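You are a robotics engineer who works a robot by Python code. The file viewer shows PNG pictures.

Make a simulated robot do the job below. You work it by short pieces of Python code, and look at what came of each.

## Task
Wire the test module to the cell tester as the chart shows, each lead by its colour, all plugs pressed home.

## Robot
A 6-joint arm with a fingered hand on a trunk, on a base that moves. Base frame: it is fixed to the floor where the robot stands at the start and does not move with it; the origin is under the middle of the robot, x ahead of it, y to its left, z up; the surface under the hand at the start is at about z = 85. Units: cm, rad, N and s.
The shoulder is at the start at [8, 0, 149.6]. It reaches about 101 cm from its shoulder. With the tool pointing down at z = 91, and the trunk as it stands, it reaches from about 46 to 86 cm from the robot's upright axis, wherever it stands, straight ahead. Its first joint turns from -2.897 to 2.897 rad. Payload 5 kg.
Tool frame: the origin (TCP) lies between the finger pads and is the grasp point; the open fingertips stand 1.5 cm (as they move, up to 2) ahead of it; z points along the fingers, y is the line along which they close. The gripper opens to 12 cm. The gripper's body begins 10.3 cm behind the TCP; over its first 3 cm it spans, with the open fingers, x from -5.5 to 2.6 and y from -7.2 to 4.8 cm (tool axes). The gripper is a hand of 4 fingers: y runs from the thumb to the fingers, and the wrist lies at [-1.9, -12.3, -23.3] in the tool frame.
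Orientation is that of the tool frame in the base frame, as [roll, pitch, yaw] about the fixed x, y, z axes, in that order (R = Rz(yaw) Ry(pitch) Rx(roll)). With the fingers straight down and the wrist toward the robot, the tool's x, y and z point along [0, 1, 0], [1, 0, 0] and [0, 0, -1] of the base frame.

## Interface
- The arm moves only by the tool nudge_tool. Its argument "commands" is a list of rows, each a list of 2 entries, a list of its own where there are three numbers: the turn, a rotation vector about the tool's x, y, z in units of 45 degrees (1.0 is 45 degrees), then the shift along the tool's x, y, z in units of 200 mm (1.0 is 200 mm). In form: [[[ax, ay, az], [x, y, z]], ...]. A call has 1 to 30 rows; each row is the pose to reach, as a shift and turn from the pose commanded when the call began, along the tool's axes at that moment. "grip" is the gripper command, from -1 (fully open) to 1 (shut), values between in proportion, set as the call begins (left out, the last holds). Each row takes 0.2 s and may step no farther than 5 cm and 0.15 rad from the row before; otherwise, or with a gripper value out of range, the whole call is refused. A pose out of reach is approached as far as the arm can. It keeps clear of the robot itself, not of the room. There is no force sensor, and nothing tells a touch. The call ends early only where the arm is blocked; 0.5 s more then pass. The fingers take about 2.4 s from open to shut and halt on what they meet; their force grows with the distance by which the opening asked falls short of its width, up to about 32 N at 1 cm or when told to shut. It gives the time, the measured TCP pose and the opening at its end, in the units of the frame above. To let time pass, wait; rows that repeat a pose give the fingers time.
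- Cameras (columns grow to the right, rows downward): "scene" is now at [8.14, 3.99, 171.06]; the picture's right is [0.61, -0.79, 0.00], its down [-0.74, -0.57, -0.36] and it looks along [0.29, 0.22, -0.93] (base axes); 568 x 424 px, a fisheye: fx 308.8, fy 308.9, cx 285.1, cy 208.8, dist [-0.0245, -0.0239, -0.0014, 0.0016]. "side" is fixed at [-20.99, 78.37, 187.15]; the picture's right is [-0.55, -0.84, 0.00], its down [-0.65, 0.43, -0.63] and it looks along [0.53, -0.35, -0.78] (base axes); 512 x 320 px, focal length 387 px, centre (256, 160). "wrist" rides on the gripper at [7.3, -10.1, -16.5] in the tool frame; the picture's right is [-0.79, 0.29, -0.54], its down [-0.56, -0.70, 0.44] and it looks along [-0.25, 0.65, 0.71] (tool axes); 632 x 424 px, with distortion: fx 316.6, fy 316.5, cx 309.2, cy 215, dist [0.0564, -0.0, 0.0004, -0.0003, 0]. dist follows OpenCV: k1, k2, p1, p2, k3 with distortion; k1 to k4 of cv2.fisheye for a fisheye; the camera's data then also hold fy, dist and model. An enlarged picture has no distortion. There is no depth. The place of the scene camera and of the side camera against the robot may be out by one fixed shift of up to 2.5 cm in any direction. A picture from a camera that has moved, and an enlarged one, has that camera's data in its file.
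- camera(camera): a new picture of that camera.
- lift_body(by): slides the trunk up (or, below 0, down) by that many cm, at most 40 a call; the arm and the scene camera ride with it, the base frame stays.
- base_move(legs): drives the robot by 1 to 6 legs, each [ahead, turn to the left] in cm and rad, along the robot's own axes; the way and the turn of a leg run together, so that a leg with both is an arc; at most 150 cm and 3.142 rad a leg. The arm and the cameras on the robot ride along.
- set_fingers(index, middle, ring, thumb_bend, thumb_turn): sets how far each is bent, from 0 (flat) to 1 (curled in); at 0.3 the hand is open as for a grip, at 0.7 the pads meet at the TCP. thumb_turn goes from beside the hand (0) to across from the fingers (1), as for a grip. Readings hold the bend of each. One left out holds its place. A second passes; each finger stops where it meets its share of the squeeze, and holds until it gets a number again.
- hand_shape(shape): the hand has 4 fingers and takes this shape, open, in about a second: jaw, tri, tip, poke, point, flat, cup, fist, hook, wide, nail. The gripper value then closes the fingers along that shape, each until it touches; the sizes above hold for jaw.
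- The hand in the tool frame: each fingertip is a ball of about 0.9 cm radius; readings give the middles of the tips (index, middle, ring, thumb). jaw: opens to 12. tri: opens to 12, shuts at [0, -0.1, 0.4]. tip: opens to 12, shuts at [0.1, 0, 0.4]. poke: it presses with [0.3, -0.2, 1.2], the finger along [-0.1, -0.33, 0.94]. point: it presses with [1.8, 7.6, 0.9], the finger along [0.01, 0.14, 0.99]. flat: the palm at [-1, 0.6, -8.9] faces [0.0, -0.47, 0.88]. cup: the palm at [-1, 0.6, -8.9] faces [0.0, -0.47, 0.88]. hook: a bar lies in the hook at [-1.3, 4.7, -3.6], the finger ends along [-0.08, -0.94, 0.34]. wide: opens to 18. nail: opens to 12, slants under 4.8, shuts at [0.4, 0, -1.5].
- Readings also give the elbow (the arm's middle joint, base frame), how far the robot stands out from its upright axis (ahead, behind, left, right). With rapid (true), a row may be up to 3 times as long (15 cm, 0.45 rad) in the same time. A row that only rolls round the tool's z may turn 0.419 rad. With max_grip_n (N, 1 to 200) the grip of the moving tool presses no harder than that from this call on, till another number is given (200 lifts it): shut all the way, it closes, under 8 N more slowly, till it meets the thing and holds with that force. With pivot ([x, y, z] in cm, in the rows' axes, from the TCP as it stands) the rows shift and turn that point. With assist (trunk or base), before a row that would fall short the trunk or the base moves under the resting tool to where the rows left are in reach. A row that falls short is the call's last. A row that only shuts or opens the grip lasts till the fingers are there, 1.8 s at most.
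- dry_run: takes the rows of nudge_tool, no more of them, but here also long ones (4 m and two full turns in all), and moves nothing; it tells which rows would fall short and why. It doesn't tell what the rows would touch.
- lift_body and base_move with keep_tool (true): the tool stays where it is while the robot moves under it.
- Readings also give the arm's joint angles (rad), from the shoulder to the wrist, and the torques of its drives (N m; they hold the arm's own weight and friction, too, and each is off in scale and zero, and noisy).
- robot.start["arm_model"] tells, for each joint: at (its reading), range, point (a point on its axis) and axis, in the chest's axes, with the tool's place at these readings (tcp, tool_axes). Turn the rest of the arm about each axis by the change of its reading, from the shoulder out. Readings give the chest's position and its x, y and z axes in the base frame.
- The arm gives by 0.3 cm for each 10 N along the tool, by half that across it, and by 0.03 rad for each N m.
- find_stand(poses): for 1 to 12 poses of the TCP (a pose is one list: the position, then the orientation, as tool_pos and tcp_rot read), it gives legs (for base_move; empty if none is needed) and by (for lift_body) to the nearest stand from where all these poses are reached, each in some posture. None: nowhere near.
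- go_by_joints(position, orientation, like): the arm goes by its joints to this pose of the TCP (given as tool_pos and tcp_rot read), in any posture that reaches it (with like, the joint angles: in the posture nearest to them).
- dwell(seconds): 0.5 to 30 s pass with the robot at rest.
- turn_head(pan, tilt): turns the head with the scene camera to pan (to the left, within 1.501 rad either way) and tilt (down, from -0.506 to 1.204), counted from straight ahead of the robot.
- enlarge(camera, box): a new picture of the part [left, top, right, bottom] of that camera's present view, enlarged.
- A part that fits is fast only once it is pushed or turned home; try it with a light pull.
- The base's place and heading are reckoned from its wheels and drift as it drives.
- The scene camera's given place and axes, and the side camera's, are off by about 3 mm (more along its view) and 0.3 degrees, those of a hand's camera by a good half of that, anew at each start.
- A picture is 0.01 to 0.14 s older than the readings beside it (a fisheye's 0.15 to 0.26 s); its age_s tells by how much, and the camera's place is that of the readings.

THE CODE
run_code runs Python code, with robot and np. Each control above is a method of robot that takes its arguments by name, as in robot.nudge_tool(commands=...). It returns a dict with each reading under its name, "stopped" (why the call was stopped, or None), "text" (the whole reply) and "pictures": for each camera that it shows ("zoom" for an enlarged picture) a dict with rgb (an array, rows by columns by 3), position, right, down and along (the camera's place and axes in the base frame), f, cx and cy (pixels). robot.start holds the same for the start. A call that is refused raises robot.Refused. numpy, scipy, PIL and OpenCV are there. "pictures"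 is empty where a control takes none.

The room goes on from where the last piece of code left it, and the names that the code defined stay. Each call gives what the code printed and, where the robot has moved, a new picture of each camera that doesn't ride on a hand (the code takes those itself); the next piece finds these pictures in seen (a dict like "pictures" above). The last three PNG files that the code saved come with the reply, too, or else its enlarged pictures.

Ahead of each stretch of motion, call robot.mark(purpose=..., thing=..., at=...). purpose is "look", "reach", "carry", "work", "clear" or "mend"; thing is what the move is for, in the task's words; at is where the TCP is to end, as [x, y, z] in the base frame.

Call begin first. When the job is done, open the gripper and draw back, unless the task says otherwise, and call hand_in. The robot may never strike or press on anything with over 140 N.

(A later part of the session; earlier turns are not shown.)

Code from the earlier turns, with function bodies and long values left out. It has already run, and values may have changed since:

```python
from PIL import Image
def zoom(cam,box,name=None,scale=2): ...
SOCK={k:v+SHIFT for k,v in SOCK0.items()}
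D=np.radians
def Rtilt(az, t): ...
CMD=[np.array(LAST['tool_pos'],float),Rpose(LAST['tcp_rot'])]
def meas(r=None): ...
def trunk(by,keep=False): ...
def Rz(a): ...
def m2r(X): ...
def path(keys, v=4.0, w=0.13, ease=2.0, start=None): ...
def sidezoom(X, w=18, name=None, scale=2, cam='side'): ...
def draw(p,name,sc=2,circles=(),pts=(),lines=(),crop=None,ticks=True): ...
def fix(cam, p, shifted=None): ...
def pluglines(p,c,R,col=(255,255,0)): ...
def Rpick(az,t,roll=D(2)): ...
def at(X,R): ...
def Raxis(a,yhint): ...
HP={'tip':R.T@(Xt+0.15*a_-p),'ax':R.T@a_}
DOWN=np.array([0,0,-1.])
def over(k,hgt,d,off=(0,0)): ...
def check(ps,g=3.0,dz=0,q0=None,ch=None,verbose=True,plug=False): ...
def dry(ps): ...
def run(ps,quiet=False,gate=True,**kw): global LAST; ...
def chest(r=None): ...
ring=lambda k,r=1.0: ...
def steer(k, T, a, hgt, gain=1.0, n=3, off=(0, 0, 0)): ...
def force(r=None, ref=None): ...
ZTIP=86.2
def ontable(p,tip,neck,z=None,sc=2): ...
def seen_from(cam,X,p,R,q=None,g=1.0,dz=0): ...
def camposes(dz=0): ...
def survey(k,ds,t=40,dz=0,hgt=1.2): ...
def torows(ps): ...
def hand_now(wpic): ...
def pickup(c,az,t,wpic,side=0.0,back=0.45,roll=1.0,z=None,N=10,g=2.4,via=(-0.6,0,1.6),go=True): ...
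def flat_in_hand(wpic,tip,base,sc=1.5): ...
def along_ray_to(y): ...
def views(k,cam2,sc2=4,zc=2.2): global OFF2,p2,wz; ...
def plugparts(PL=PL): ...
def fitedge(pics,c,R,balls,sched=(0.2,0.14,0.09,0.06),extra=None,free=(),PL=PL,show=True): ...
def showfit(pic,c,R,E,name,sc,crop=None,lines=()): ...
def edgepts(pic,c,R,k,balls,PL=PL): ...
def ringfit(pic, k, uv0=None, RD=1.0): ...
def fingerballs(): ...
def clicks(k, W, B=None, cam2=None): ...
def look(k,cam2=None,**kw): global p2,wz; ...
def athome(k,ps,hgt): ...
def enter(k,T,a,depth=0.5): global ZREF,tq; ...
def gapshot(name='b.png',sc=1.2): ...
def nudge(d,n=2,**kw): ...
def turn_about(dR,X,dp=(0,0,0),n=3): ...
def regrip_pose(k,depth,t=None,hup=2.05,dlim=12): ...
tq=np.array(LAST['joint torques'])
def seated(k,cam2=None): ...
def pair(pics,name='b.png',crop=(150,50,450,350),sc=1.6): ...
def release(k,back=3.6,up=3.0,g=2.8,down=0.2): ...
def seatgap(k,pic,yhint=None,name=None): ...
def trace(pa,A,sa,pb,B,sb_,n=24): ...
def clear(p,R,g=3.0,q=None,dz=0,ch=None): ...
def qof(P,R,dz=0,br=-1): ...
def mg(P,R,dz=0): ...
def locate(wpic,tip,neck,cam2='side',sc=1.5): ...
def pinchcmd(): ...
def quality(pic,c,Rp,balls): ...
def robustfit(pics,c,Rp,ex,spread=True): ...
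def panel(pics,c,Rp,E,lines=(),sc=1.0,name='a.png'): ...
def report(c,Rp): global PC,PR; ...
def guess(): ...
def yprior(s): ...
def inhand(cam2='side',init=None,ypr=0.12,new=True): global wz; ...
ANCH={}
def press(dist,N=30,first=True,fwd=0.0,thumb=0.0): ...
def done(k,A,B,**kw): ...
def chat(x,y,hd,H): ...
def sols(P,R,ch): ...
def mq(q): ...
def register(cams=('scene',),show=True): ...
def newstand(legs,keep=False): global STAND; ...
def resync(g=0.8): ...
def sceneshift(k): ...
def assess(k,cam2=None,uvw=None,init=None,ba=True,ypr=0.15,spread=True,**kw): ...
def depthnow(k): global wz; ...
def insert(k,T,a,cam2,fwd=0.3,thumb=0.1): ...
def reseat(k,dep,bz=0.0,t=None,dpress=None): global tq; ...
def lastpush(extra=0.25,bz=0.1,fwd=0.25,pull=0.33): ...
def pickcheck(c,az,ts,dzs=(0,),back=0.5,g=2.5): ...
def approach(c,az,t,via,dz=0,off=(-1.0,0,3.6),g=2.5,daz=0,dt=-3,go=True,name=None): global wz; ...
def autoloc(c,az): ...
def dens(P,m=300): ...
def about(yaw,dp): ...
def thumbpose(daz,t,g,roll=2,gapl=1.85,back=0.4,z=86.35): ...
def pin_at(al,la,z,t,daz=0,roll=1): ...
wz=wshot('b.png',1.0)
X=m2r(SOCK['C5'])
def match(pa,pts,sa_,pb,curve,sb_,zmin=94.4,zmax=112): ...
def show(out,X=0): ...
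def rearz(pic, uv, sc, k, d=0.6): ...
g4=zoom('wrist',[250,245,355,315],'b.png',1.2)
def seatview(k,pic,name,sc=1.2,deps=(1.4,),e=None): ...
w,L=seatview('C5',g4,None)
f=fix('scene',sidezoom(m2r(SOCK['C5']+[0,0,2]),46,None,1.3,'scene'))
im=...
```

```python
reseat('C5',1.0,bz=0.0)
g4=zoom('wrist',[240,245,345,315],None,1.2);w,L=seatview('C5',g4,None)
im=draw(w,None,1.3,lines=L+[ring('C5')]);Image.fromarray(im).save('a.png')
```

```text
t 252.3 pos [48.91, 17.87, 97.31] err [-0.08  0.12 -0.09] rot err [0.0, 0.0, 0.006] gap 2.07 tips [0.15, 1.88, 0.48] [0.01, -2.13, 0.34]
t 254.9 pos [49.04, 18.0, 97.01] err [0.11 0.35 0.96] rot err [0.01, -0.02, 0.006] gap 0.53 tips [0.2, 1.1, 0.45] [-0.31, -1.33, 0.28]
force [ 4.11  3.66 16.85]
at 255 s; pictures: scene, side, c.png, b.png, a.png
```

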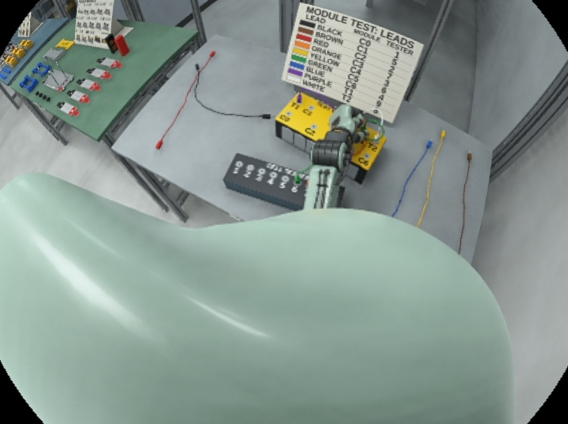

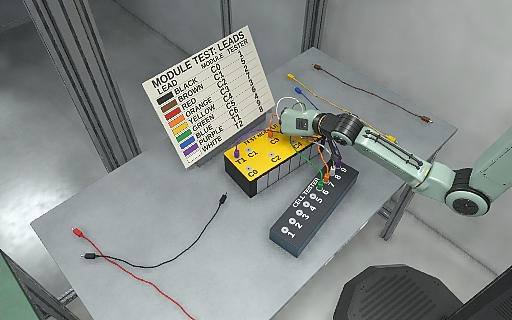

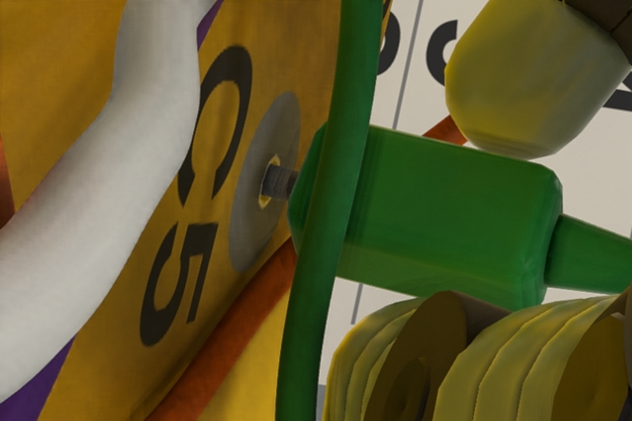

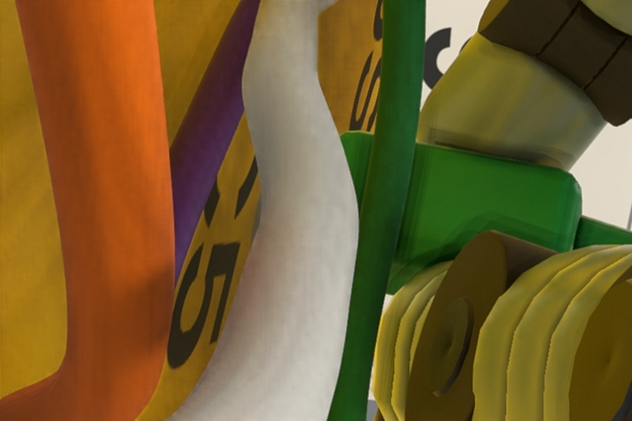

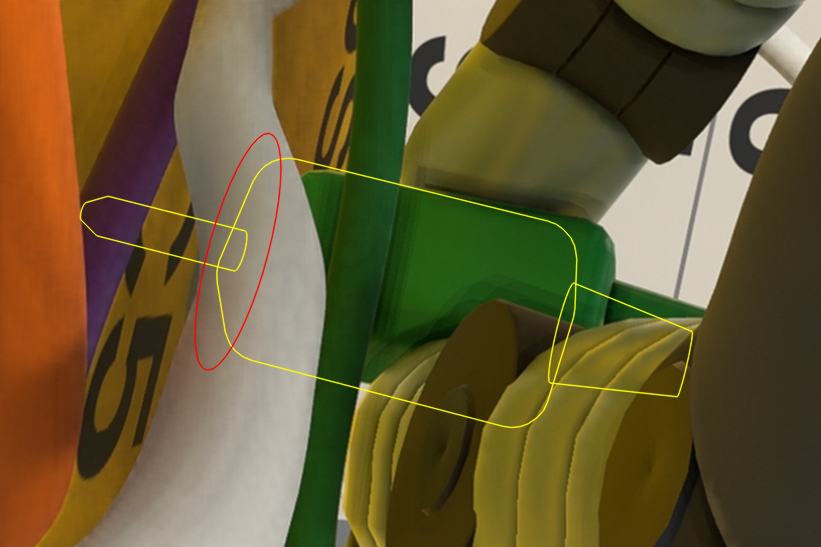

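```python
nudge([-0.2,-0.33,-0.5],2)
g4=zoom('wrist',[240,245,345,315],None,1.2);w,L=seatview('C5',g4,None)
im=draw(w,None,1.3,lines=L+[ring('C5')]);Image.fromarray(im).save('a.png')
```

```text
t 255.6 pos [48.87, 17.75, 96.64] err [0.14 0.43 1.09] rot err [0.011, -0.021, 0.005] gap 0.55 tips [0.18, 1.2, 0.51] [-0.31, -1.25, 0.24]
force [ 8.15  8.34 15.39]
at 256 s; pictures: scene, side, a.png
```

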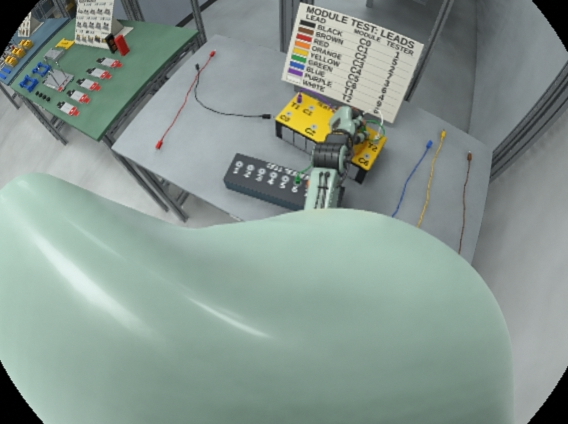

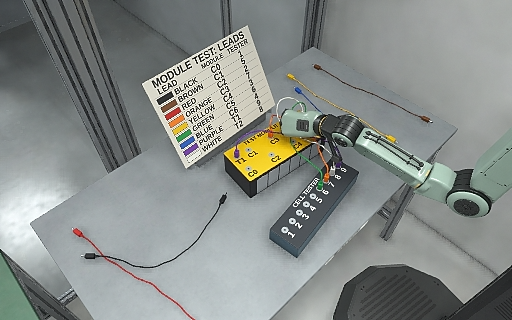

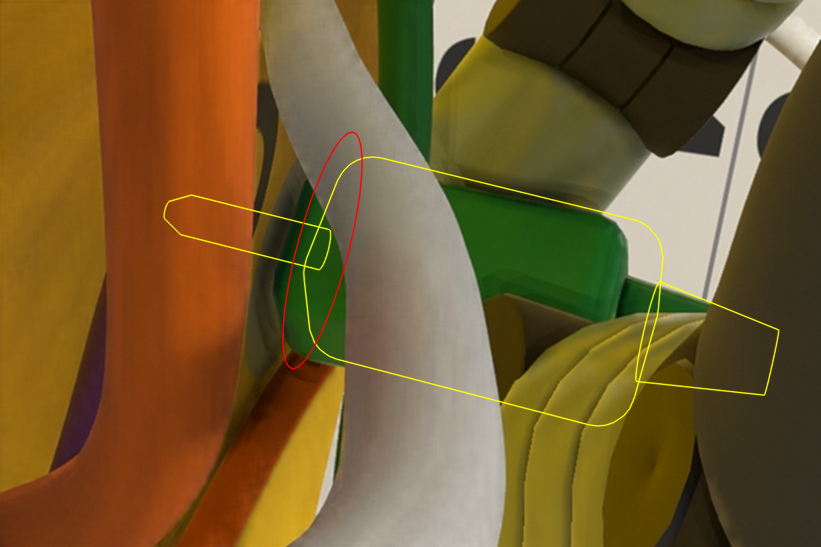

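```python
nudge([0,0,-0.25],1);A=gapshot(None);z1=meas()[0][2]
e=z1-CMD[0][2]+0.05
nudge([0.12,0.3,e+0.4],3);B=gapshot(None);print('rose',meas()[0][2]-z1)
if force(ref=tq)[2]<-0.5: done('C5',A,B,back=2.6,up=3.6,down=0.25)
else: pair([A,B])
```

```text
t 256.2 pos [48.82, 17.77, 96.4] err [0.09 0.45 1.1 ] rot err [0.013, -0.022, 0.006] gap 0.55 tips [0.18, 1.2, 0.51] [-0.42, -1.28, 0.27]
force [ 6.35  7.2  18.37]
t 257.2 pos [48.72, 17.74, 96.73] err [-0.13  0.12 -0.12] rot err [0.006, -0.004, 0.004] gap 0.54 tips [0.28, 1.23, 0.44] [-0.14, -1.37, 0.31]
force [ 5.17  4.18 -3.57]
rose 0.3299999999999983
t 258.9 pos [46.68, 18.96, 100.14] err [ 0.03 -0.03 -0.06] rot err [0.002, -0.001, 0.003] gap 2.76 tips [0.05, 2.31, 0.57] [0.0, -2.45, 0.43]
C5 gap -0.014 good pts 72 ring score 13 tilt [-0.2 -0.1]
at 259 s; pictures: scene, side, a.png
```

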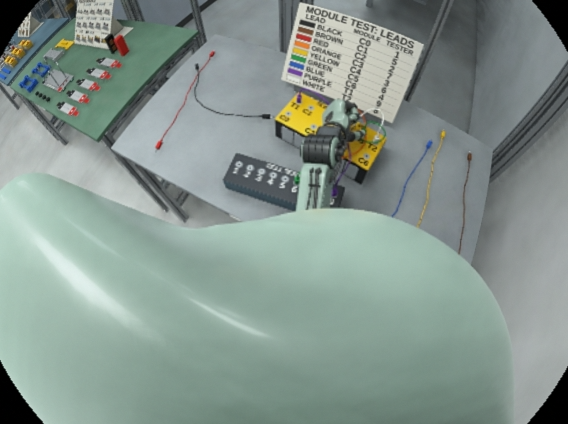

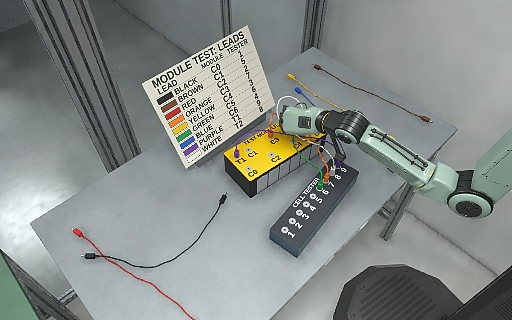

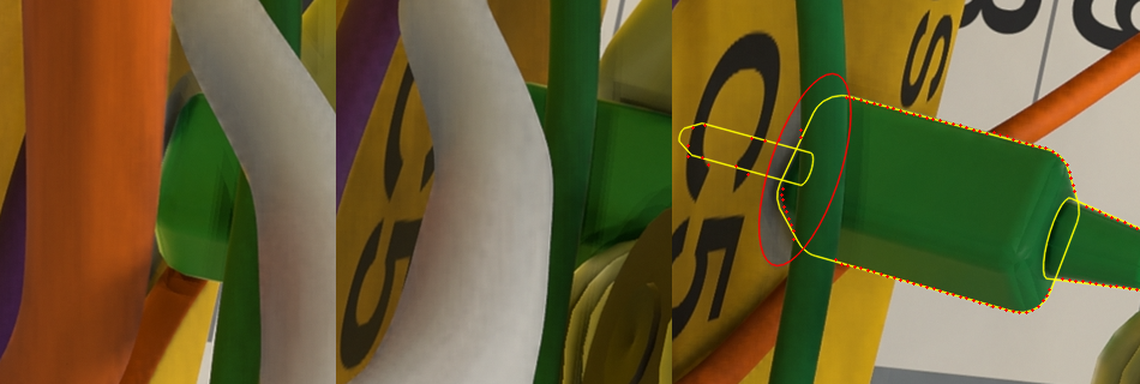

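```python
COL='brown'
sa=sidezoom([28,-18,85.5],50,'a.png',1.8,'side');sb=sidezoom([28,-20,85.5],66,'b.png',1.5,'scene')
for nm,cc,azz in [('brown',(31.5,-32),195),('yellow',(31,-14),195),('blue',(21.1,-3.8),183)]:
    print(nm)
    for t in (10,20,28,35):
        row=[]
        for daz in (0,-20,-40):
            P,R=at(np.r_[cc,ZTIP],Rpick(D(azz+daz),D(t),D(2)));row.append([round(float(mg(P,R,dz)),2) for dz in (0,9)])
        print(' t',t,row)
```

```text
brown
 t 10 [[-9.0, -9.0], [0.11, -9.0], [0.14, -9.0]]
 t 20 [[-9.0, -9.0], [-9.0, -9.0], [-9.0, -9.0]]
 t 28 [[-9.0, -9.0], [-9.0, -9.0], [-9.0, -9.0]]
 t 35 [[-9.0, -9.0], [-9.0, -9.0], [-9.0, -9.0]]
yellow
 t 10 [[-0.15, 0.14], [-0.05, 0.2], [0.08, 0.3]]
 t 20 [[-0.16, 0.11], [-0.08, 0.23], [0.02, 0.27]]
 t 28 [[-0.14, -9.0], [-0.08, -9.0], [-0.0, 0.27]]
 t 35 [[-0.04, -9.0], [-0.04, -9.0], [-0.0, -9.0]]
blue
 t 10 [[-0.14, 0.08], [0.01, 0.22], [0.15, 0.17]]
 t 20 [[-0.21, 0.03], [-0.08, 0.14], [0.08, 0.28]]
 t 28 [[-0.25, 0.0], [-0.13, 0.09], [0.01, 0.21]]
 t 35 [[-0.27, -0.0], [-0.17, 0.07], [-0.04, 0.17]]
at 259 s; pictures: a.png, b.png
```

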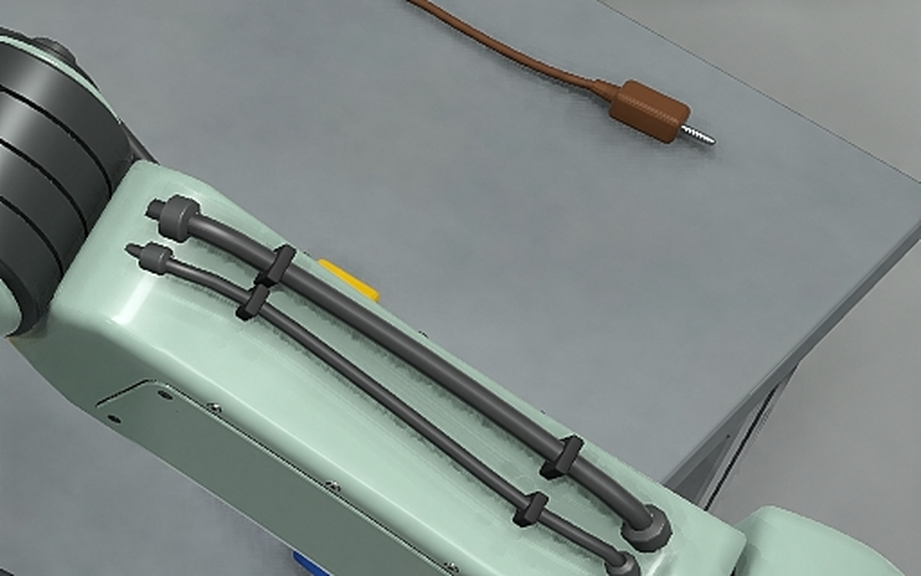

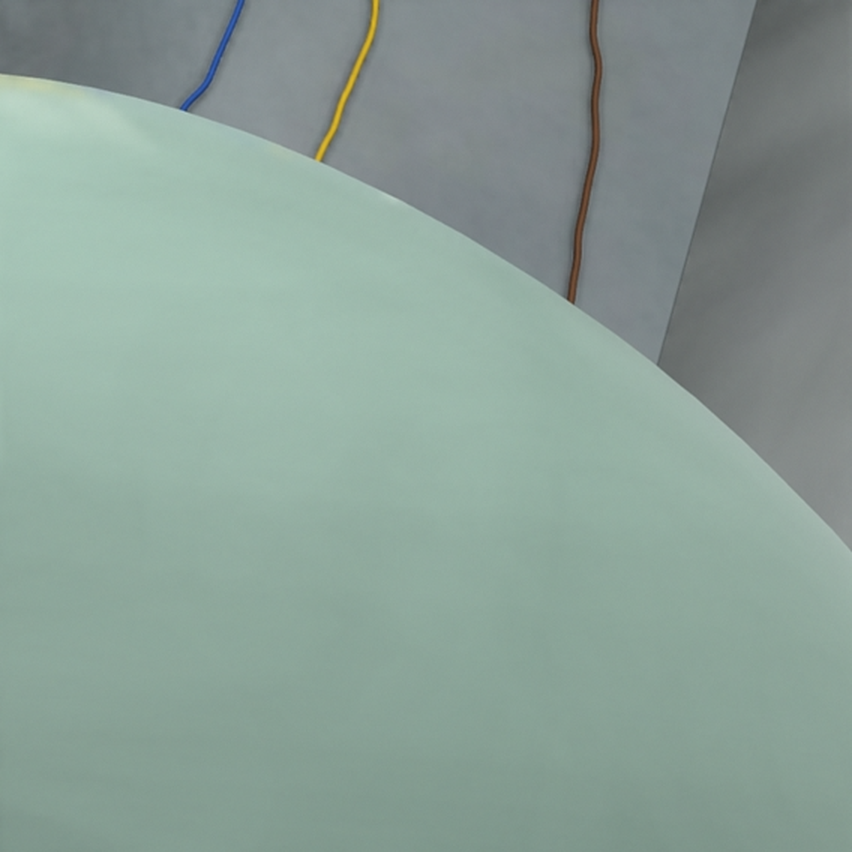

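```python
c_,C_=chest();print(c_)
def bestpick(X,azd,t,ch0=None,Hs=range(120,157,3)):
    P,R=at(np.r_[X,ZTIP],Rpick(D(azd),D(t),D(2)));out=(-9,None,None)
    cc,C=ch0 or (c_,C_)
    for H in Hs:
        for q in sols(P,R,(np.r_[cc[:2],H],C)):
            if q[5]<0 and mq(q)>out[0]: out=(mq(q),H,q)
    return out
for nm,X,azd in [('brown far',(76.9,-17),18),('yellow far',(78.5,-4.5),8),('blue far',(70,-1.7),0)]:
    for t in (28,36):
        m,H,q=bestpick(X,azd,t);P,R=at(np.r_[X,ZTIP],Rpick(D(azd),D(t),D(2)))
        print(nm,t,round(m,2),H,None if q is None else q.round(2),{k:(round(float(v[0]),1),v[1]) for k,v in clear(P,R,2.5,q,ch=(np.r_[c_[:2],H or 130],C_)).items() if v[0]<4 and k!='table'})
for X in [(25,-10),(30,-10),(36,-8),(42,-5),(50,-5),(45,-15)]:
    print(X,[(azd,)+tuple(round(float(x),2) if x is not None else None for x in bestpick(X,azd,34)[:2]) for azd in (200,220,240,260,280,300,320,340)])
```

```text
[-15.66  -0.27 147.1 ]
brown far 28 0.68 120 [ 0.13  0.94  0.    0.93 -0.46 -1.19  1.31] {}
brown far 36 0.81 120 [ 0.15  0.85  0.    1.06 -0.41 -1.11  1.35] {}
yellow far 28 0.39 120 [-0.09  1.08  0.    0.64 -0.69 -1.27  1.74] {'cord': (3.6, 'arm/white')}
yellow far 36 0.61 120 [-0.08  0.95  0.    0.86 -0.69 -1.23  1.77] {'module': (3.3, 'arm'), 'tester': (3.9, 'arm'), 'plugs': (2.8, 'arm/T2'), 'cord': (3.3, 'arm/white')}
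blue far 28 0.62 132 [-0.17  0.79  0.    0.89 -0.77 -1.38  1.94] {'plugs': (2.3, 'arm/T2'), 'cord': (-0.1, 'arm/white')}
blue far 36 0.7 132 [-0.17  0.69  0.    1.01 -0.81 -1.3   2.02] {'module': (2.7, 'wrist1'), 'plugs': (0.4, 'arm/T2'), 'cord': (-1.8, 'arm/white')}
(25, -10) [(200, 0.11, 156.0), (220, 0.06, 156.0), (240, -0.02, 156.0), (260, -0.05, 156.0), (280, -0.01, 156.0), (300, 0.02, 153.0), (320, 0.19, 156.0), (340, 0.04, 129.0)]
(30, -10) [(200, -0.01, 150.0), (220, -0.07, 150.0), (240, 0.03, 153.0), (260, 0.09, 156.0), (280, 0.01, 156.0), (300, 0.05, 153.0), (320, 0.25, 153.0), (340, 0.13, 132.0)]
(36, -8) [(200, -0.19, 141.0), (220, -0.24, 141.0), (240, -0.18, 144.0), (260, 0.05, 150.0), (280, 0.05, 153.0), (300, 0.03, 150.0), (320, 0.26, 153.0), (340, 0.33, 156.0)]
(42, -5) [(200, -0.23, 132.0), (220, -0.24, 132.0), (240, -0.21, 135.0), (260, -0.05, 141.0), (280, 0.05, 147.0), (300, 0.02, 147.0), (320, 0.23, 150.0), (340, 0.49, 153.0)]
(50, -5) [(200, -9.0, None), (220, -9.0, None), (240, -9.0, None), (260, -0.33, 120.0), (280, -0.16, 132.0), (300, 0.04, 141.0), (320, 0.27, 147.0), (340, 0.53, 150.0)]
(45, -15) [(200, -9.0, None), (220, -9.0, None), (240, -0.3, 126.0), (260, -0.15, 135.0), (280, -0.08, 141.0), (300, 0.15, 147.0), (320, 0.39, 150.0), (340, 0.57, 153.0)]
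at 259 s; pictures: none, as the robot has not moved
```

```python
sa=sidezoom([76,-12,85.5],42,'a.png',1.8,'side');sb=sidezoom([76,-12,85.5],46,'b.png',1.6,'scene')
```

```text
at 259 s; pictures: a.png, b.png
```

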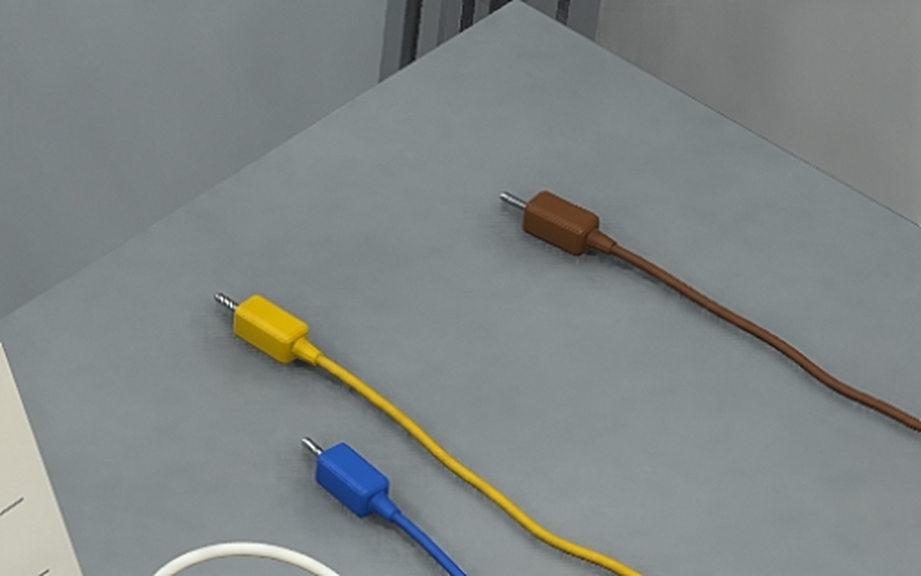

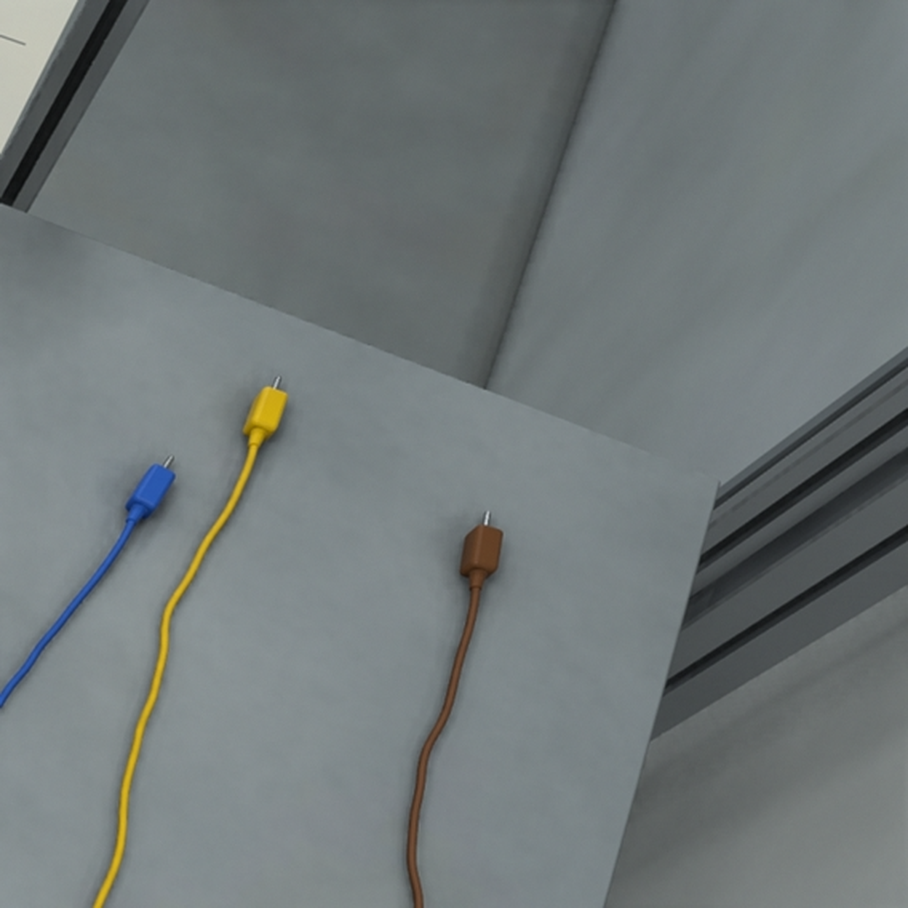

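```python
fa,fb=fix('side',sa),fix('scene',sb);FAR={}
for nm,t1,n1,t2,n2 in [('brown',(500,196),(613,246),(488,510),(476,589)),('yellow',(215,295),(317,359),(279,376),(254,448)),('blue',(303,440),(397,516),(173,457),(131,522))]:
    print(nm);ca,aa=ontable(fa,t1,n1,sc=1.8);cb,ab=ontable(fb,t2,n2,sc=1.6);FAR[nm]=((ca+cb)/2,(aa+ab)/2)
c,az=FAR['brown'];pickcheck(c,az,[32,37],dzs=(-10,-13,-16,-20))
via=[at([43,19,108],Rtilt(D(146),D(-48))),at([54,2,113],Rtilt(D(95),D(-5))),at([68,-14,110],Rtilt(D(40),D(25)))]
approach(c,az,D(37),via,dz=-16,go=False)
```

```text
brown
centre [ 77.1  -17.28  85.58] az 19.4 len 5.06
centre [ 76.92 -17.19  85.58] az 17.4 len 5.24
yellow
centre [78.09 -4.19 85.58] az 10.7 len 5.19
centre [77.86 -4.17 85.58] az 11.9 len 5.32
blue
centre [69.56 -1.65 85.58] az 3.7 len 5.18
centre [69.41 -1.6  85.58] az 2.1 len 5.14
t 32 [(-10, 0.18), (-13, 0.39), (-16, 0.51), (-20, 0.63)] {}
t 37 [(-10, 0.31), (-13, 0.47), (-16, 0.59), (-20, 0.7)] {}
24 rows; margin (0.23, 5.0, 9.0) elbow x 11.6 max dq 0.20 q end [ 0.16  0.81  0.    0.92 -0.43 -0.97  1.4 ] {'module': (5.5, 'index0', 0), 'plugs': (2.6, 'index0/C5', 0), 'cord': (-0.2, 'index1/purple', 0)}
lowered {'table': (3.4, 'index0')}
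at 259 s; pictures: none, as the robot has not moved
```

```python
via=[at([43.5,19.5,107],Rtilt(D(146),D(-50))),at([54,1,111],Rtilt(D(95),D(-5))),at([68,-14,107],Rtilt(D(40),D(25)))]
c,az=approach(c,az,D(37),via,dz=-13,name='brown lead, far plug')
```

```text
24 rows; margin (0.28, 5.0, 9.0) elbow x 11.6 max dq 0.20 q end [ 0.16  0.81  0.    0.83 -0.46 -0.89  1.44] {'module': (5.5, 'index0', 0), 'plugs': (2.7, 'index0/C5', 0), 'cord': (-0.1, 'index1/purple', 0)}
lowered {'table': (3.4, 'index0')}
t 264.2 pos [76.15, -17.74, 102.46] err [ 0.32 -0.06 -0.05] rot err [0.005, 0.001, 0.006] gap 2.49 tips [0.14, 2.15, 0.48] [-0.02, -2.28, 0.5]
t 266.4 stopped None pos [76.28, -17.77, 89.57] rot [3.125, -0.594, 0.339] gap 2.49 q [0.164, 0.822, 0.0, 0.813, -0.447, -0.881, 1.436] chest [-15.56, -0.42, 134.13] base [-15.75, -0.45, 0.01]
plug at [ 76.69 -17.27  85.58] az 17.4 q 19 moved [-0.32 -0.03 -0.  ]
at 266 s; pictures: scene, side, a.png
```

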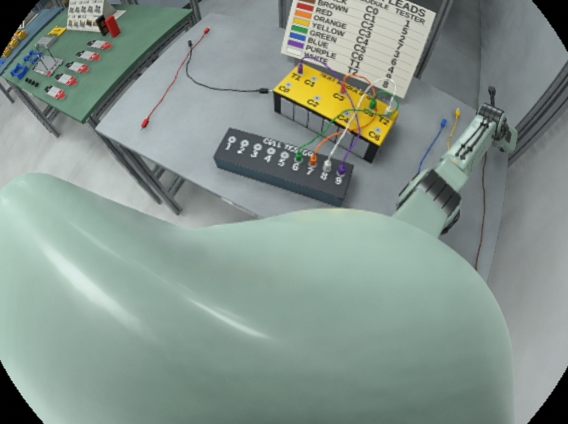

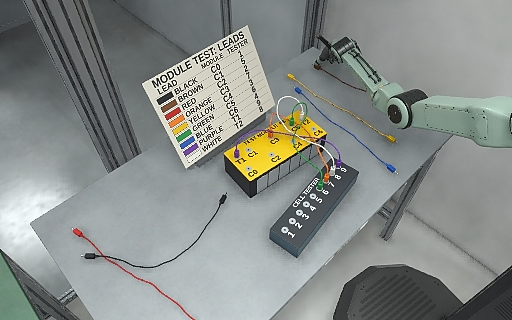

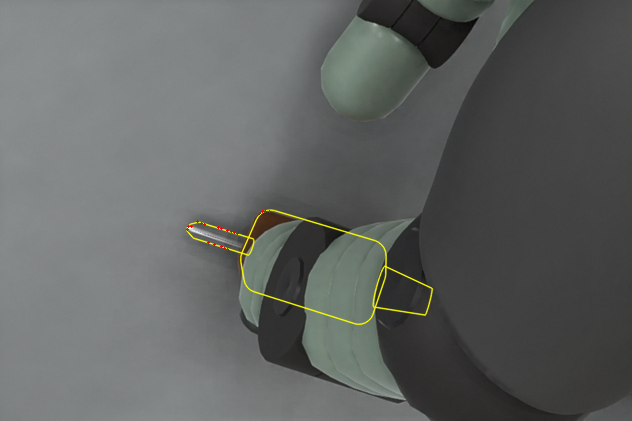

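```python
az=D(18.0)
pickup(c,az,D(38),wz,back=0.55,roll=1.5,z=86.1,N=10,g=2.5)
def sethp0(t,off=0.6,back=0.55):
    t=D(t);HP['ax']=np.array([np.cos(t),0,np.sin(t)]);HP['tip']=np.array([0.15,-0.2,0.42])+off*np.array([-np.sin(t),0,np.cos(t)])+(2.75+back)*HP['ax'];HP.pop('y',None)
sethp0(38);inhand(None);along_ray_to(-0.25)
```

```text
5 rows; margin (0.74, 3.0, 4.0) elbow x 38.2 max dq 0.06 q end [ 0.16  0.78  0.    0.77 -0.5  -0.75  1.55] {'table': (0.4, 'thumb0', 4)}
t 267.7 pos [75.9, -17.51, 86.64] err [-0.05  0.03  0.15] rot err [-0.004, -0.0, -0.003] gap 2.5 tips [0.14, 2.15, 0.48] [0.09, -2.28, 0.27]
tips [[76.95, -19.44, 86.41], [75.43, -15.27, 86.41]] aim [ 76.17 -17.44  86.1 ]
t 269.2 pos [76.05, -17.38, 86.45] err [ 0.1   0.16 -0.04] rot err [-0.002, -0.002, -0.005] gap 0.99 tips [0.23, 1.24, 0.53] [0.22, -1.61, 0.36]
edge fit: n [64] inliers 0.98 sd tip [0.07 0.05 0.12]
centre [ 76.79 -17.03  85.51] elev -0.2
t_eff 38.2 skew -0.9 pinch in plug [-0.36 -0.07 -0.72] tip [ 2.26 -0.18  2.97]
tip [ 2.32 -0.29  2.74]
at 269 s; pictures: scene, side, a.png
```

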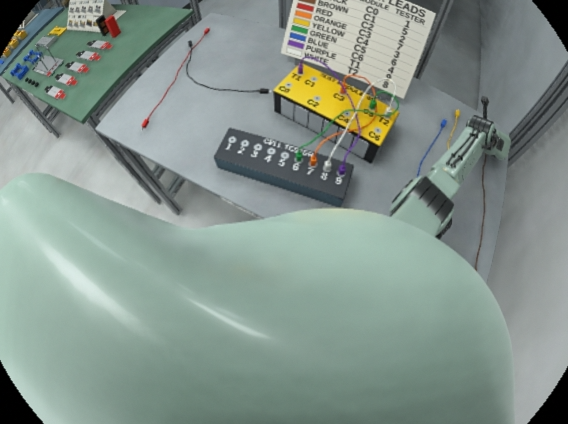

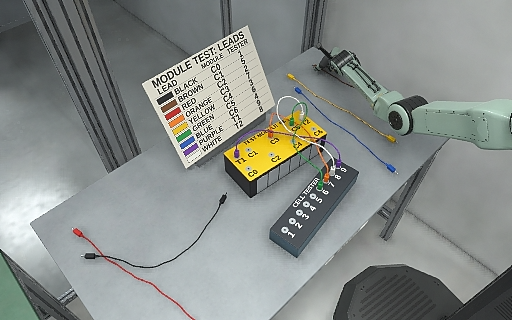

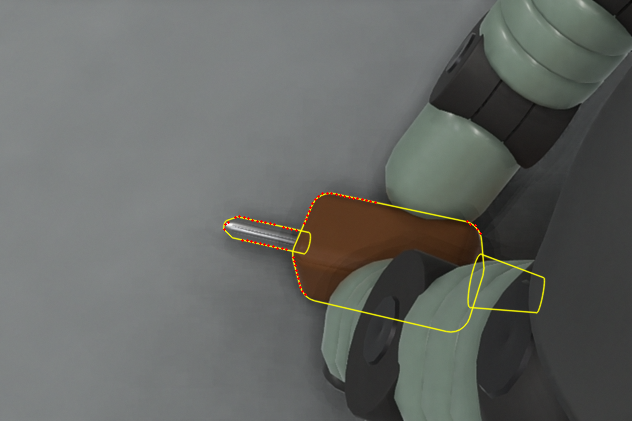

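```python
c_,C_=chest()
for H in (147,155):
  for x in (36,44):
    for a2,t_ in [(140,-58),(165,-58),(140,-75),(180,-65),(120,-58)]:
        print(H,x,a2,t_,[round(float(mg(*at([x,y,146 if y>0 else 138],Rtilt(D(a2),D(t_))),H-c_[2])),2) for y in (-15,-5,5,15,25,35,45,55)])
print()
for X,a2,t_ in [((62,-20,120),30,35),((60,-20,128),60,20),((58,-18,132),90,0),((56,-15,135),120,-30),((52,-10,138),140,-50),((62,-15,130),90,10),((62,-15,132),130,-10),((62,-15,132),160,-20),((58,-12,135),170,-45)]:
    print(X,a2,t_,[round(float(mg(*at(X,Rtilt(D(a2),D(t_))),H-c_[2])),2) for H in (147,155)])
```

```text
147 36 140 -58 [-0.22, -0.37, -0.49, -0.25, -0.07, 0.06, 0.17, 0.28]
147 36 165 -58 [-0.02, -0.13, -0.45, -0.5, -0.3, -0.08, 0.12, 0.3]
147 36 140 -75 [-0.25, -0.32, -0.2, -0.03, 0.21, 0.33, 0.39, 0.45]
147 36 180 -65 [0.1, -0.02, -0.12, -0.28, -0.24, -0.05, 0.16, 0.36]
147 36 120 -58 [-0.27, -0.22, -0.18, -0.05, 0.03, 0.07, 0.11, 0.19]
147 44 140 -58 [-0.04, -0.1, -0.25, -0.12, 0.03, 0.16, 0.27, 0.4]
147 44 165 -58 [0.05, -0.01, -0.23, -0.23, -0.11, 0.06, 0.23, 0.41]
147 44 140 -75 [-0.03, -0.08, 0.0, 0.15, 0.32, 0.41, 0.48, 0.56]
147 44 180 -65 [0.14, 0.14, -0.01, -0.06, -0.01, 0.12, 0.29, 0.48]
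147 44 120 -58 [-0.03, -0.02, -0.08, 0.02, 0.1, 0.15, 0.22, 0.29]
155 36 140 -58 [-0.15, -0.23, -0.29, -0.11, 0.04, 0.14, 0.24, 0.33]
155 36 165 -58 [0.05, -0.13, -0.28, -0.28, -0.12, 0.07, 0.24, 0.39]
155 36 140 -75 [-0.19, -0.26, -0.24, -0.05, 0.19, 0.4, 0.44, 0.49]
155 36 180 -65 [0.12, -0.01, -0.15, -0.18, -0.08, 0.1, 0.32, 0.49]
155 36 120 -58 [-0.16, -0.15, -0.08, 0.02, 0.07, 0.11, 0.14, 0.21]
155 44 140 -58 [0.06, -0.0, -0.07, 0.03, 0.14, 0.24, 0.34, 0.45]
155 44 165 -58 [0.16, 0.09, -0.07, -0.05, 0.06, 0.2, 0.35, 0.51]
155 44 140 -75 [0.01, -0.04, -0.02, 0.12, 0.34, 0.5, 0.54, 0.6]
155 44 180 -65 [0.2, 0.19, 0.07, 0.06, 0.13, 0.29, 0.44, 0.6]
155 44 120 -58 [0.07, 0.08, 0.04, 0.11, 0.16, 0.2, 0.25, 0.36]

(62, -20, 120) 30 35 [0.48, 0.66]
(60, -20, 128) 60 20 [0.18, 0.32]
(58, -18, 132) 90 0 [0.02, 0.14]
(56, -15, 135) 120 -30 [-0.01, 0.13]
(52, -10, 138) 140 -50 [0.01, 0.18]
(62, -15, 130) 90 10 [0.14, 0.26]
(62, -15, 132) 130 -10 [0.09, 0.19]
(62, -15, 132) 160 -20 [0.05, 0.13]
(58, -12, 135) 170 -45 [0.11, 0.2]
at 269 s; pictures: none, as the robot has not moved
```

```python
dz=21;ch=(c_+[0,0,dz],C_);st=(CMD[0]+[0,0,dz],CMD[1])
keys=[at([65,-20,122],Rtilt(D(38),D(33))),at([61,-17,133],Rtilt(D(92),D(3))),at([53,-5,144],Rtilt(D(120),D(-45))),at([47,15,147],Rtilt(D(122),D(-58))),at([42,42,147],Rtilt(D(135),D(-58))),at([26,62,139],Rtilt(D(165),D(-55))),at([14.5,65,128],Rtilt(D(175),D(-52)))]
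ps=path(keys,v=4.2,w=0.13,start=st,ease=3);m,q=check(ps,1.0,ch=ch,plug=True)
```

```text
46 rows; margin (0.02, 5.0, 19.0) elbow x 10.0 max dq 0.19 q end [-1.5   0.62  0.    1.68 -0.7  -1.46 -0.55] {}
at 269 s; pictures: none, as the robot has not moved
```

```python
keys=[at([66,-20,122],Rtilt(D(38),D(33))),at([64,-16,132],Rtilt(D(92),D(3))),at([57,-4,142],Rtilt(D(120),D(-48))),at([48,15,147],Rtilt(D(122),D(-60))),at([42,42,147],Rtilt(D(135),D(-58))),at([26,62,139],Rtilt(D(165),D(-55))),at([14.5,65,128],Rtilt(D(175),D(-52)))]
ps=path(keys,v=4.2,w=0.13,start=st,ease=3);m,q=check(ps,1.0,ch=ch,plug=True)
if m>0.05:
    robot.mark(purpose='carry',thing='brown lead, hanging clear of the wired cords, to tester socket 5',at=over('5',1.4,D(-52))[0].tolist())
    run([(CMD[0]+[0,0,1.0],CMD[1])],grip=1,max_grip_n=18,quiet=True)
    trunk(dz);resync(1.0)
    ps=path(keys,v=4.2,w=0.13,ease=3);m,q=check(ps,1.0,plug=True)
    run(ps)
    sa=sidezoom([24,62,90],60,'a.png',1.3,'side');sb=sidezoom([24,62,88],50,'b.png',1.2,'scene')
```

```text
46 rows; margin (0.17, 5.0, 18.0) elbow x 10.0 max dq 0.19 q end [-1.5   0.62  0.    1.68 -0.7  -1.46 -0.55] {}
t 273.7 stopped None pos [76.0, -17.53, 108.23] rot [3.103, -0.66, 0.334] gap 1.05 q [0.161, 0.777, 0.0, 0.806, -0.494, -0.784, 1.534] chest [-15.45, -0.29, 155.01] base [-15.75, -0.45, 0.01]
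46 rows; margin (0.16, 5.0, 18.0) elbow x 9.9 max dq 0.18 q end [-1.5   0.62  0.    1.68 -0.7  -1.47 -0.55] {}
t 285.6 pos [14.55, 65.15, 128.57] err [0.36 0.07 0.29] rot err [0.003, -0.001, 0.001] gap 0.98 tips [0.23, 1.24, 0.53] [0.2, -1.66, 0.33]
at 286 s; pictures: scene, side, a.png, b.png
```

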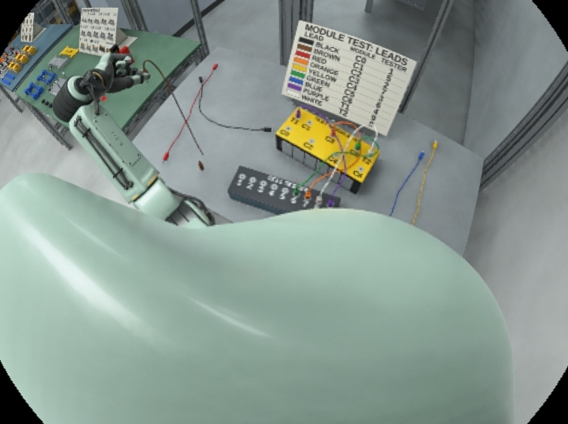

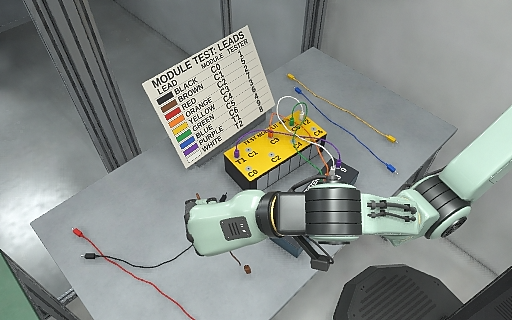

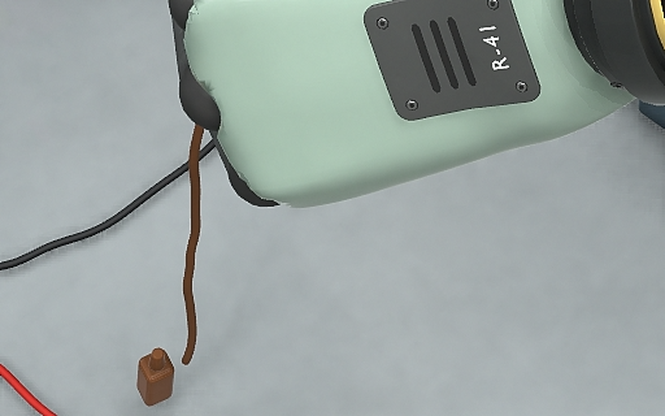

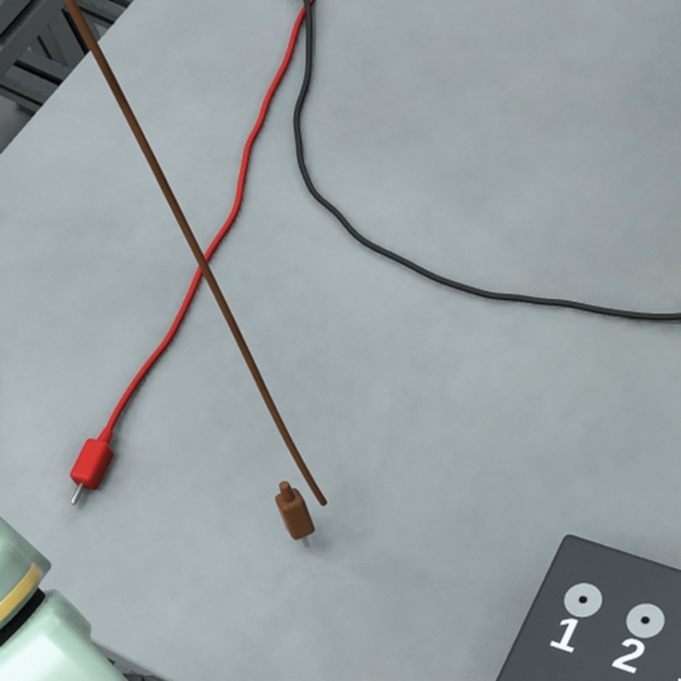

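```python
import time
for i,n in enumerate(['a.png','b.png']):
    sa=sidezoom([19,62,90],42,n,1.3,'side');print(sa.get('age_s'))
time.sleep(2.5)
sa=sidezoom([19,62,90],42,'c.png',1.3,'side');print(sa.get('age_s'))
```

```text
0.087
0.05
0.103
at 294 s; pictures: a.png, b.png, c.png
```

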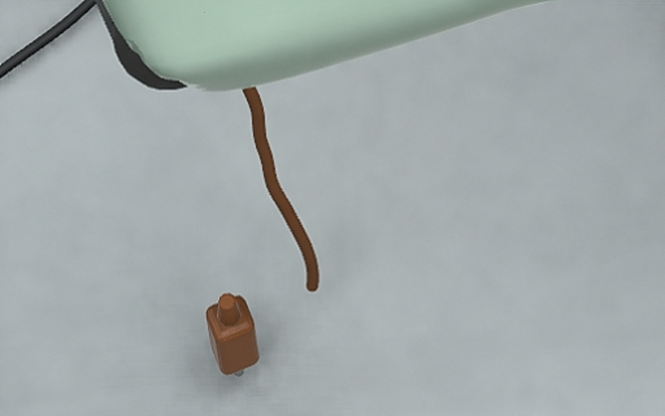

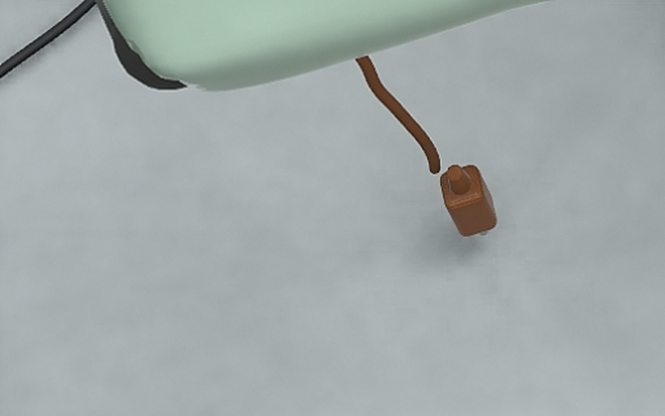

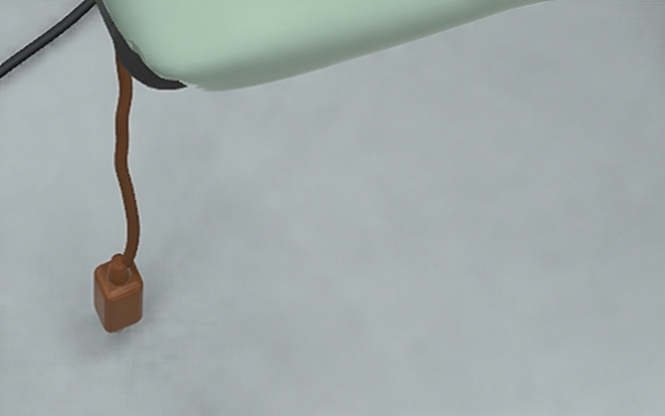

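```python
resync(0.8)
end=over('5',1.5,D(-52));p0,R0=CMD[0].copy(),CMD[1].copy()
slow=[(p0+np.array([0.3,-0.3,-3.6])*s,R0) for s in np.arange(1,9)/8]
keys=[at([17,54,119],Rtilt(D(166),D(-53))),at([20,41,110],Rtilt(D(148),D(-54))),(end[0]+[-1,2.5,4.5],Rz(D(4))@end[1]),end]
ps=slow+path(keys,v=3.5,w=0.13,start=slow[-1]);m,q=check(ps,1.0,plug=True)
if m>0.02:
    run(ps);resync();T,a=look('5','scene')
```

```text
24 rows; margin (0.5, 5.0, 16.0) elbow x 8.6 max dq 0.08 q end [-1.24 -0.05  0.    1.66 -1.05 -1.42  0.33] {'tester': (3.8, 'index0', 23), 'plugs': (2.0, 'thumb0/6', 23), 'pin': (1.5, 'tester', 23)}
t 302.7 pos [24.14, 27.95, 95.62] err [-0.22 -0.18 -0.12] rot err [-0.001, -0.001, 0.003] gap 0.73 tips [0.3, 1.18, 0.4] [0.27, -1.5, 0.41]
anchor wrist [0.05 0.08 0.03] score 30 | scene [0.17 0.   0.  ] from 1 rings
edge fit: n [75, 50] inliers 0.94 sd tip [0.03 0.01 0.01]
t_eff 27.5 skew -3.0 pinch in plug [-0.51 -0.31 -0.83] tip [ 2.82 -0.15  2.7 ]
tip - socket [-0.3   0.18  1.02] tilt deg [-8.2  7. ]
at 303 s; pictures: scene, side, a.png
```

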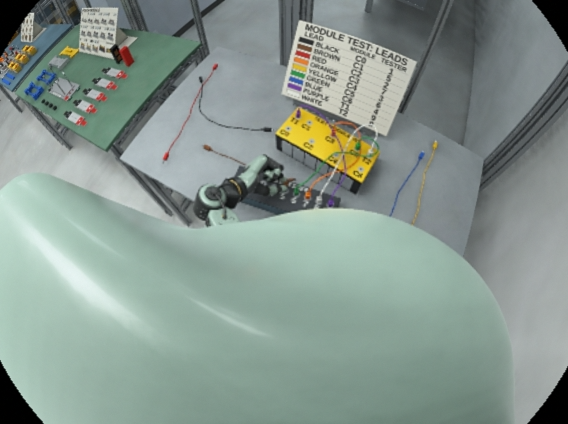

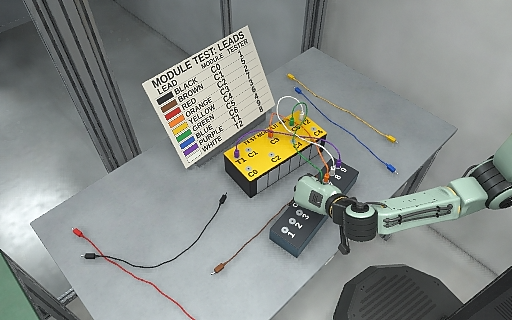

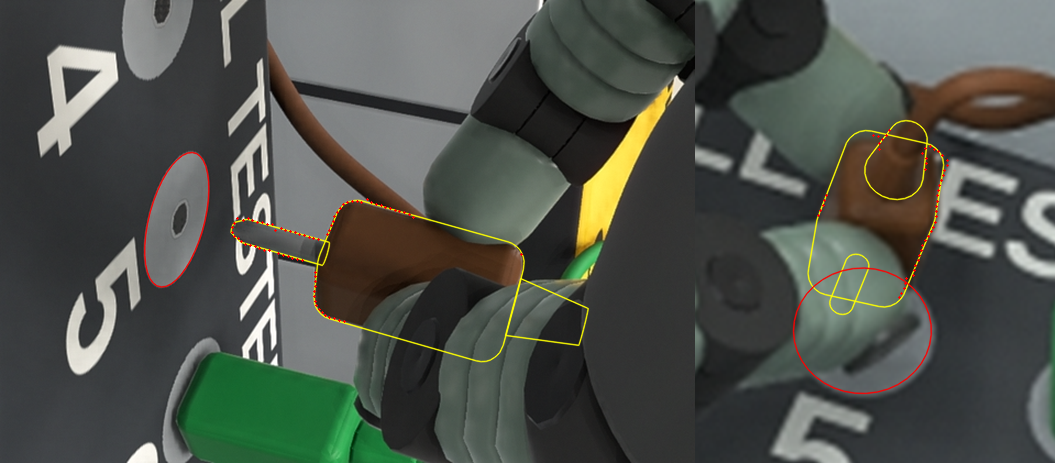

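```python
ps=steer('5',T,a,0.6,gain=0.9,n=4);check(ps+[(ps[-1][0]-[0,0,2.6],ps[-1][1])],1.0)
run(ps);HP_keep=dict(HP);p,R=meas();print('propagated',p+R@HP['tip']-m2r(SOCK['5']))
T,a=look('5','scene',spread=True)
```

```text
5 rows; margin (0.54, 5.0, 2.0) elbow x 8.7 max dq 0.10 q end [-1.31  0.01  0.    1.39 -1.23 -1.44  0.49] {'tester': (0.7, 'thumb0', 4), 'plugs': (2.0, 'thumb0/6', 0)}
t 304.1 pos [23.69, 28.31, 95.23] err [-0.3   0.08  0.12] rot err [-0.001, -0.001, -0.006] gap 0.9 tips [0.14, 1.14, 0.49] [0.21, -1.61, 0.22]
propagated [-0.26  0.11  0.74]
anchor wrist [0.09 0.13 0.12] score 30 | scene [ 0.19 -0.03  0.  ] from 1 rings
edge fit: n [96, 21] inliers 0.94 sd tip [0.07 0.03 0.01]
t_eff 25.7 skew -2.9 pinch in plug [-0.39  0.24  0.53] tip [ 3.23 -0.76  1.32]
tip - socket [-1.62  0.83  1.02] tilt deg [-1.8  2.1]
at 304 s; pictures: scene, side, a.png
```

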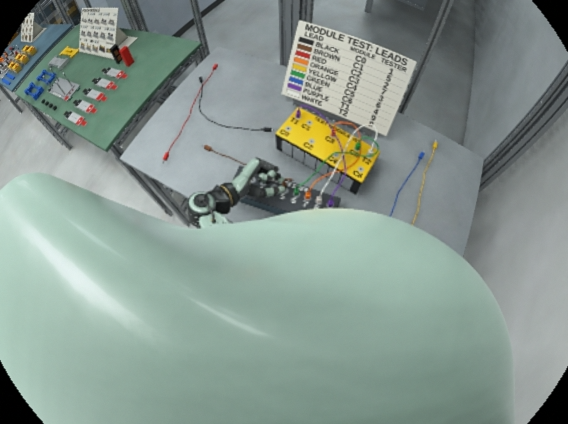

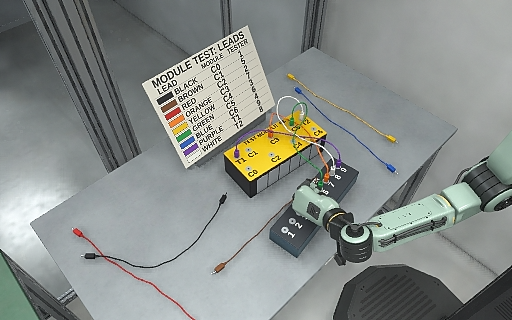

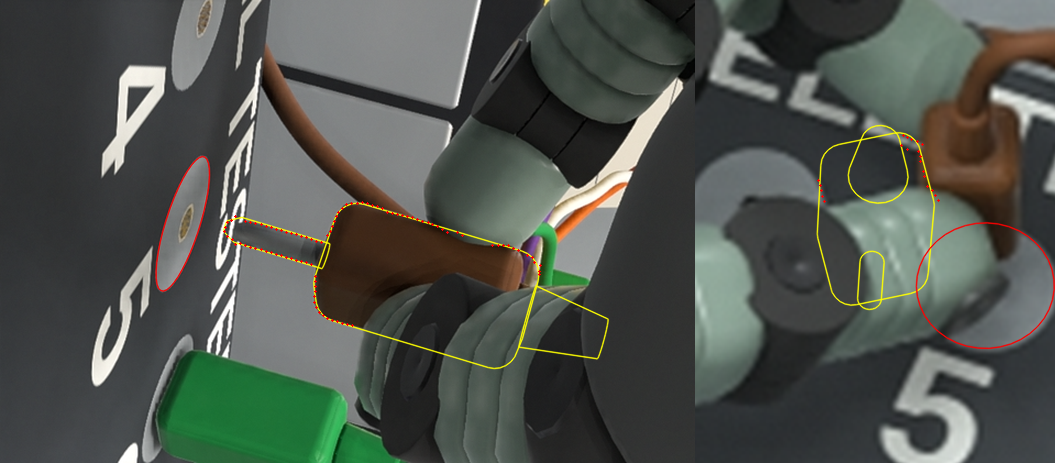

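```python
HP.update(HP_keep);T,a=assess('5','scene',ba=False,spread=False)
```

```text
anchor wrist [0.09 0.13 0.12] score 30 | scene [ 0.19 -0.03  0.  ] from 1 rings
edge fit: n [78, 56] inliers 0.95 sd tip [0.02 0.01 0.01]
t_eff 29.3 skew -1.6 pinch in plug [-0.62 -0.35 -0.82] tip [2.76 0.01 2.75]
tip - socket [-0.09  0.15  0.78] tilt deg [1.4 0.1]
at 304 s; pictures: a.png
```

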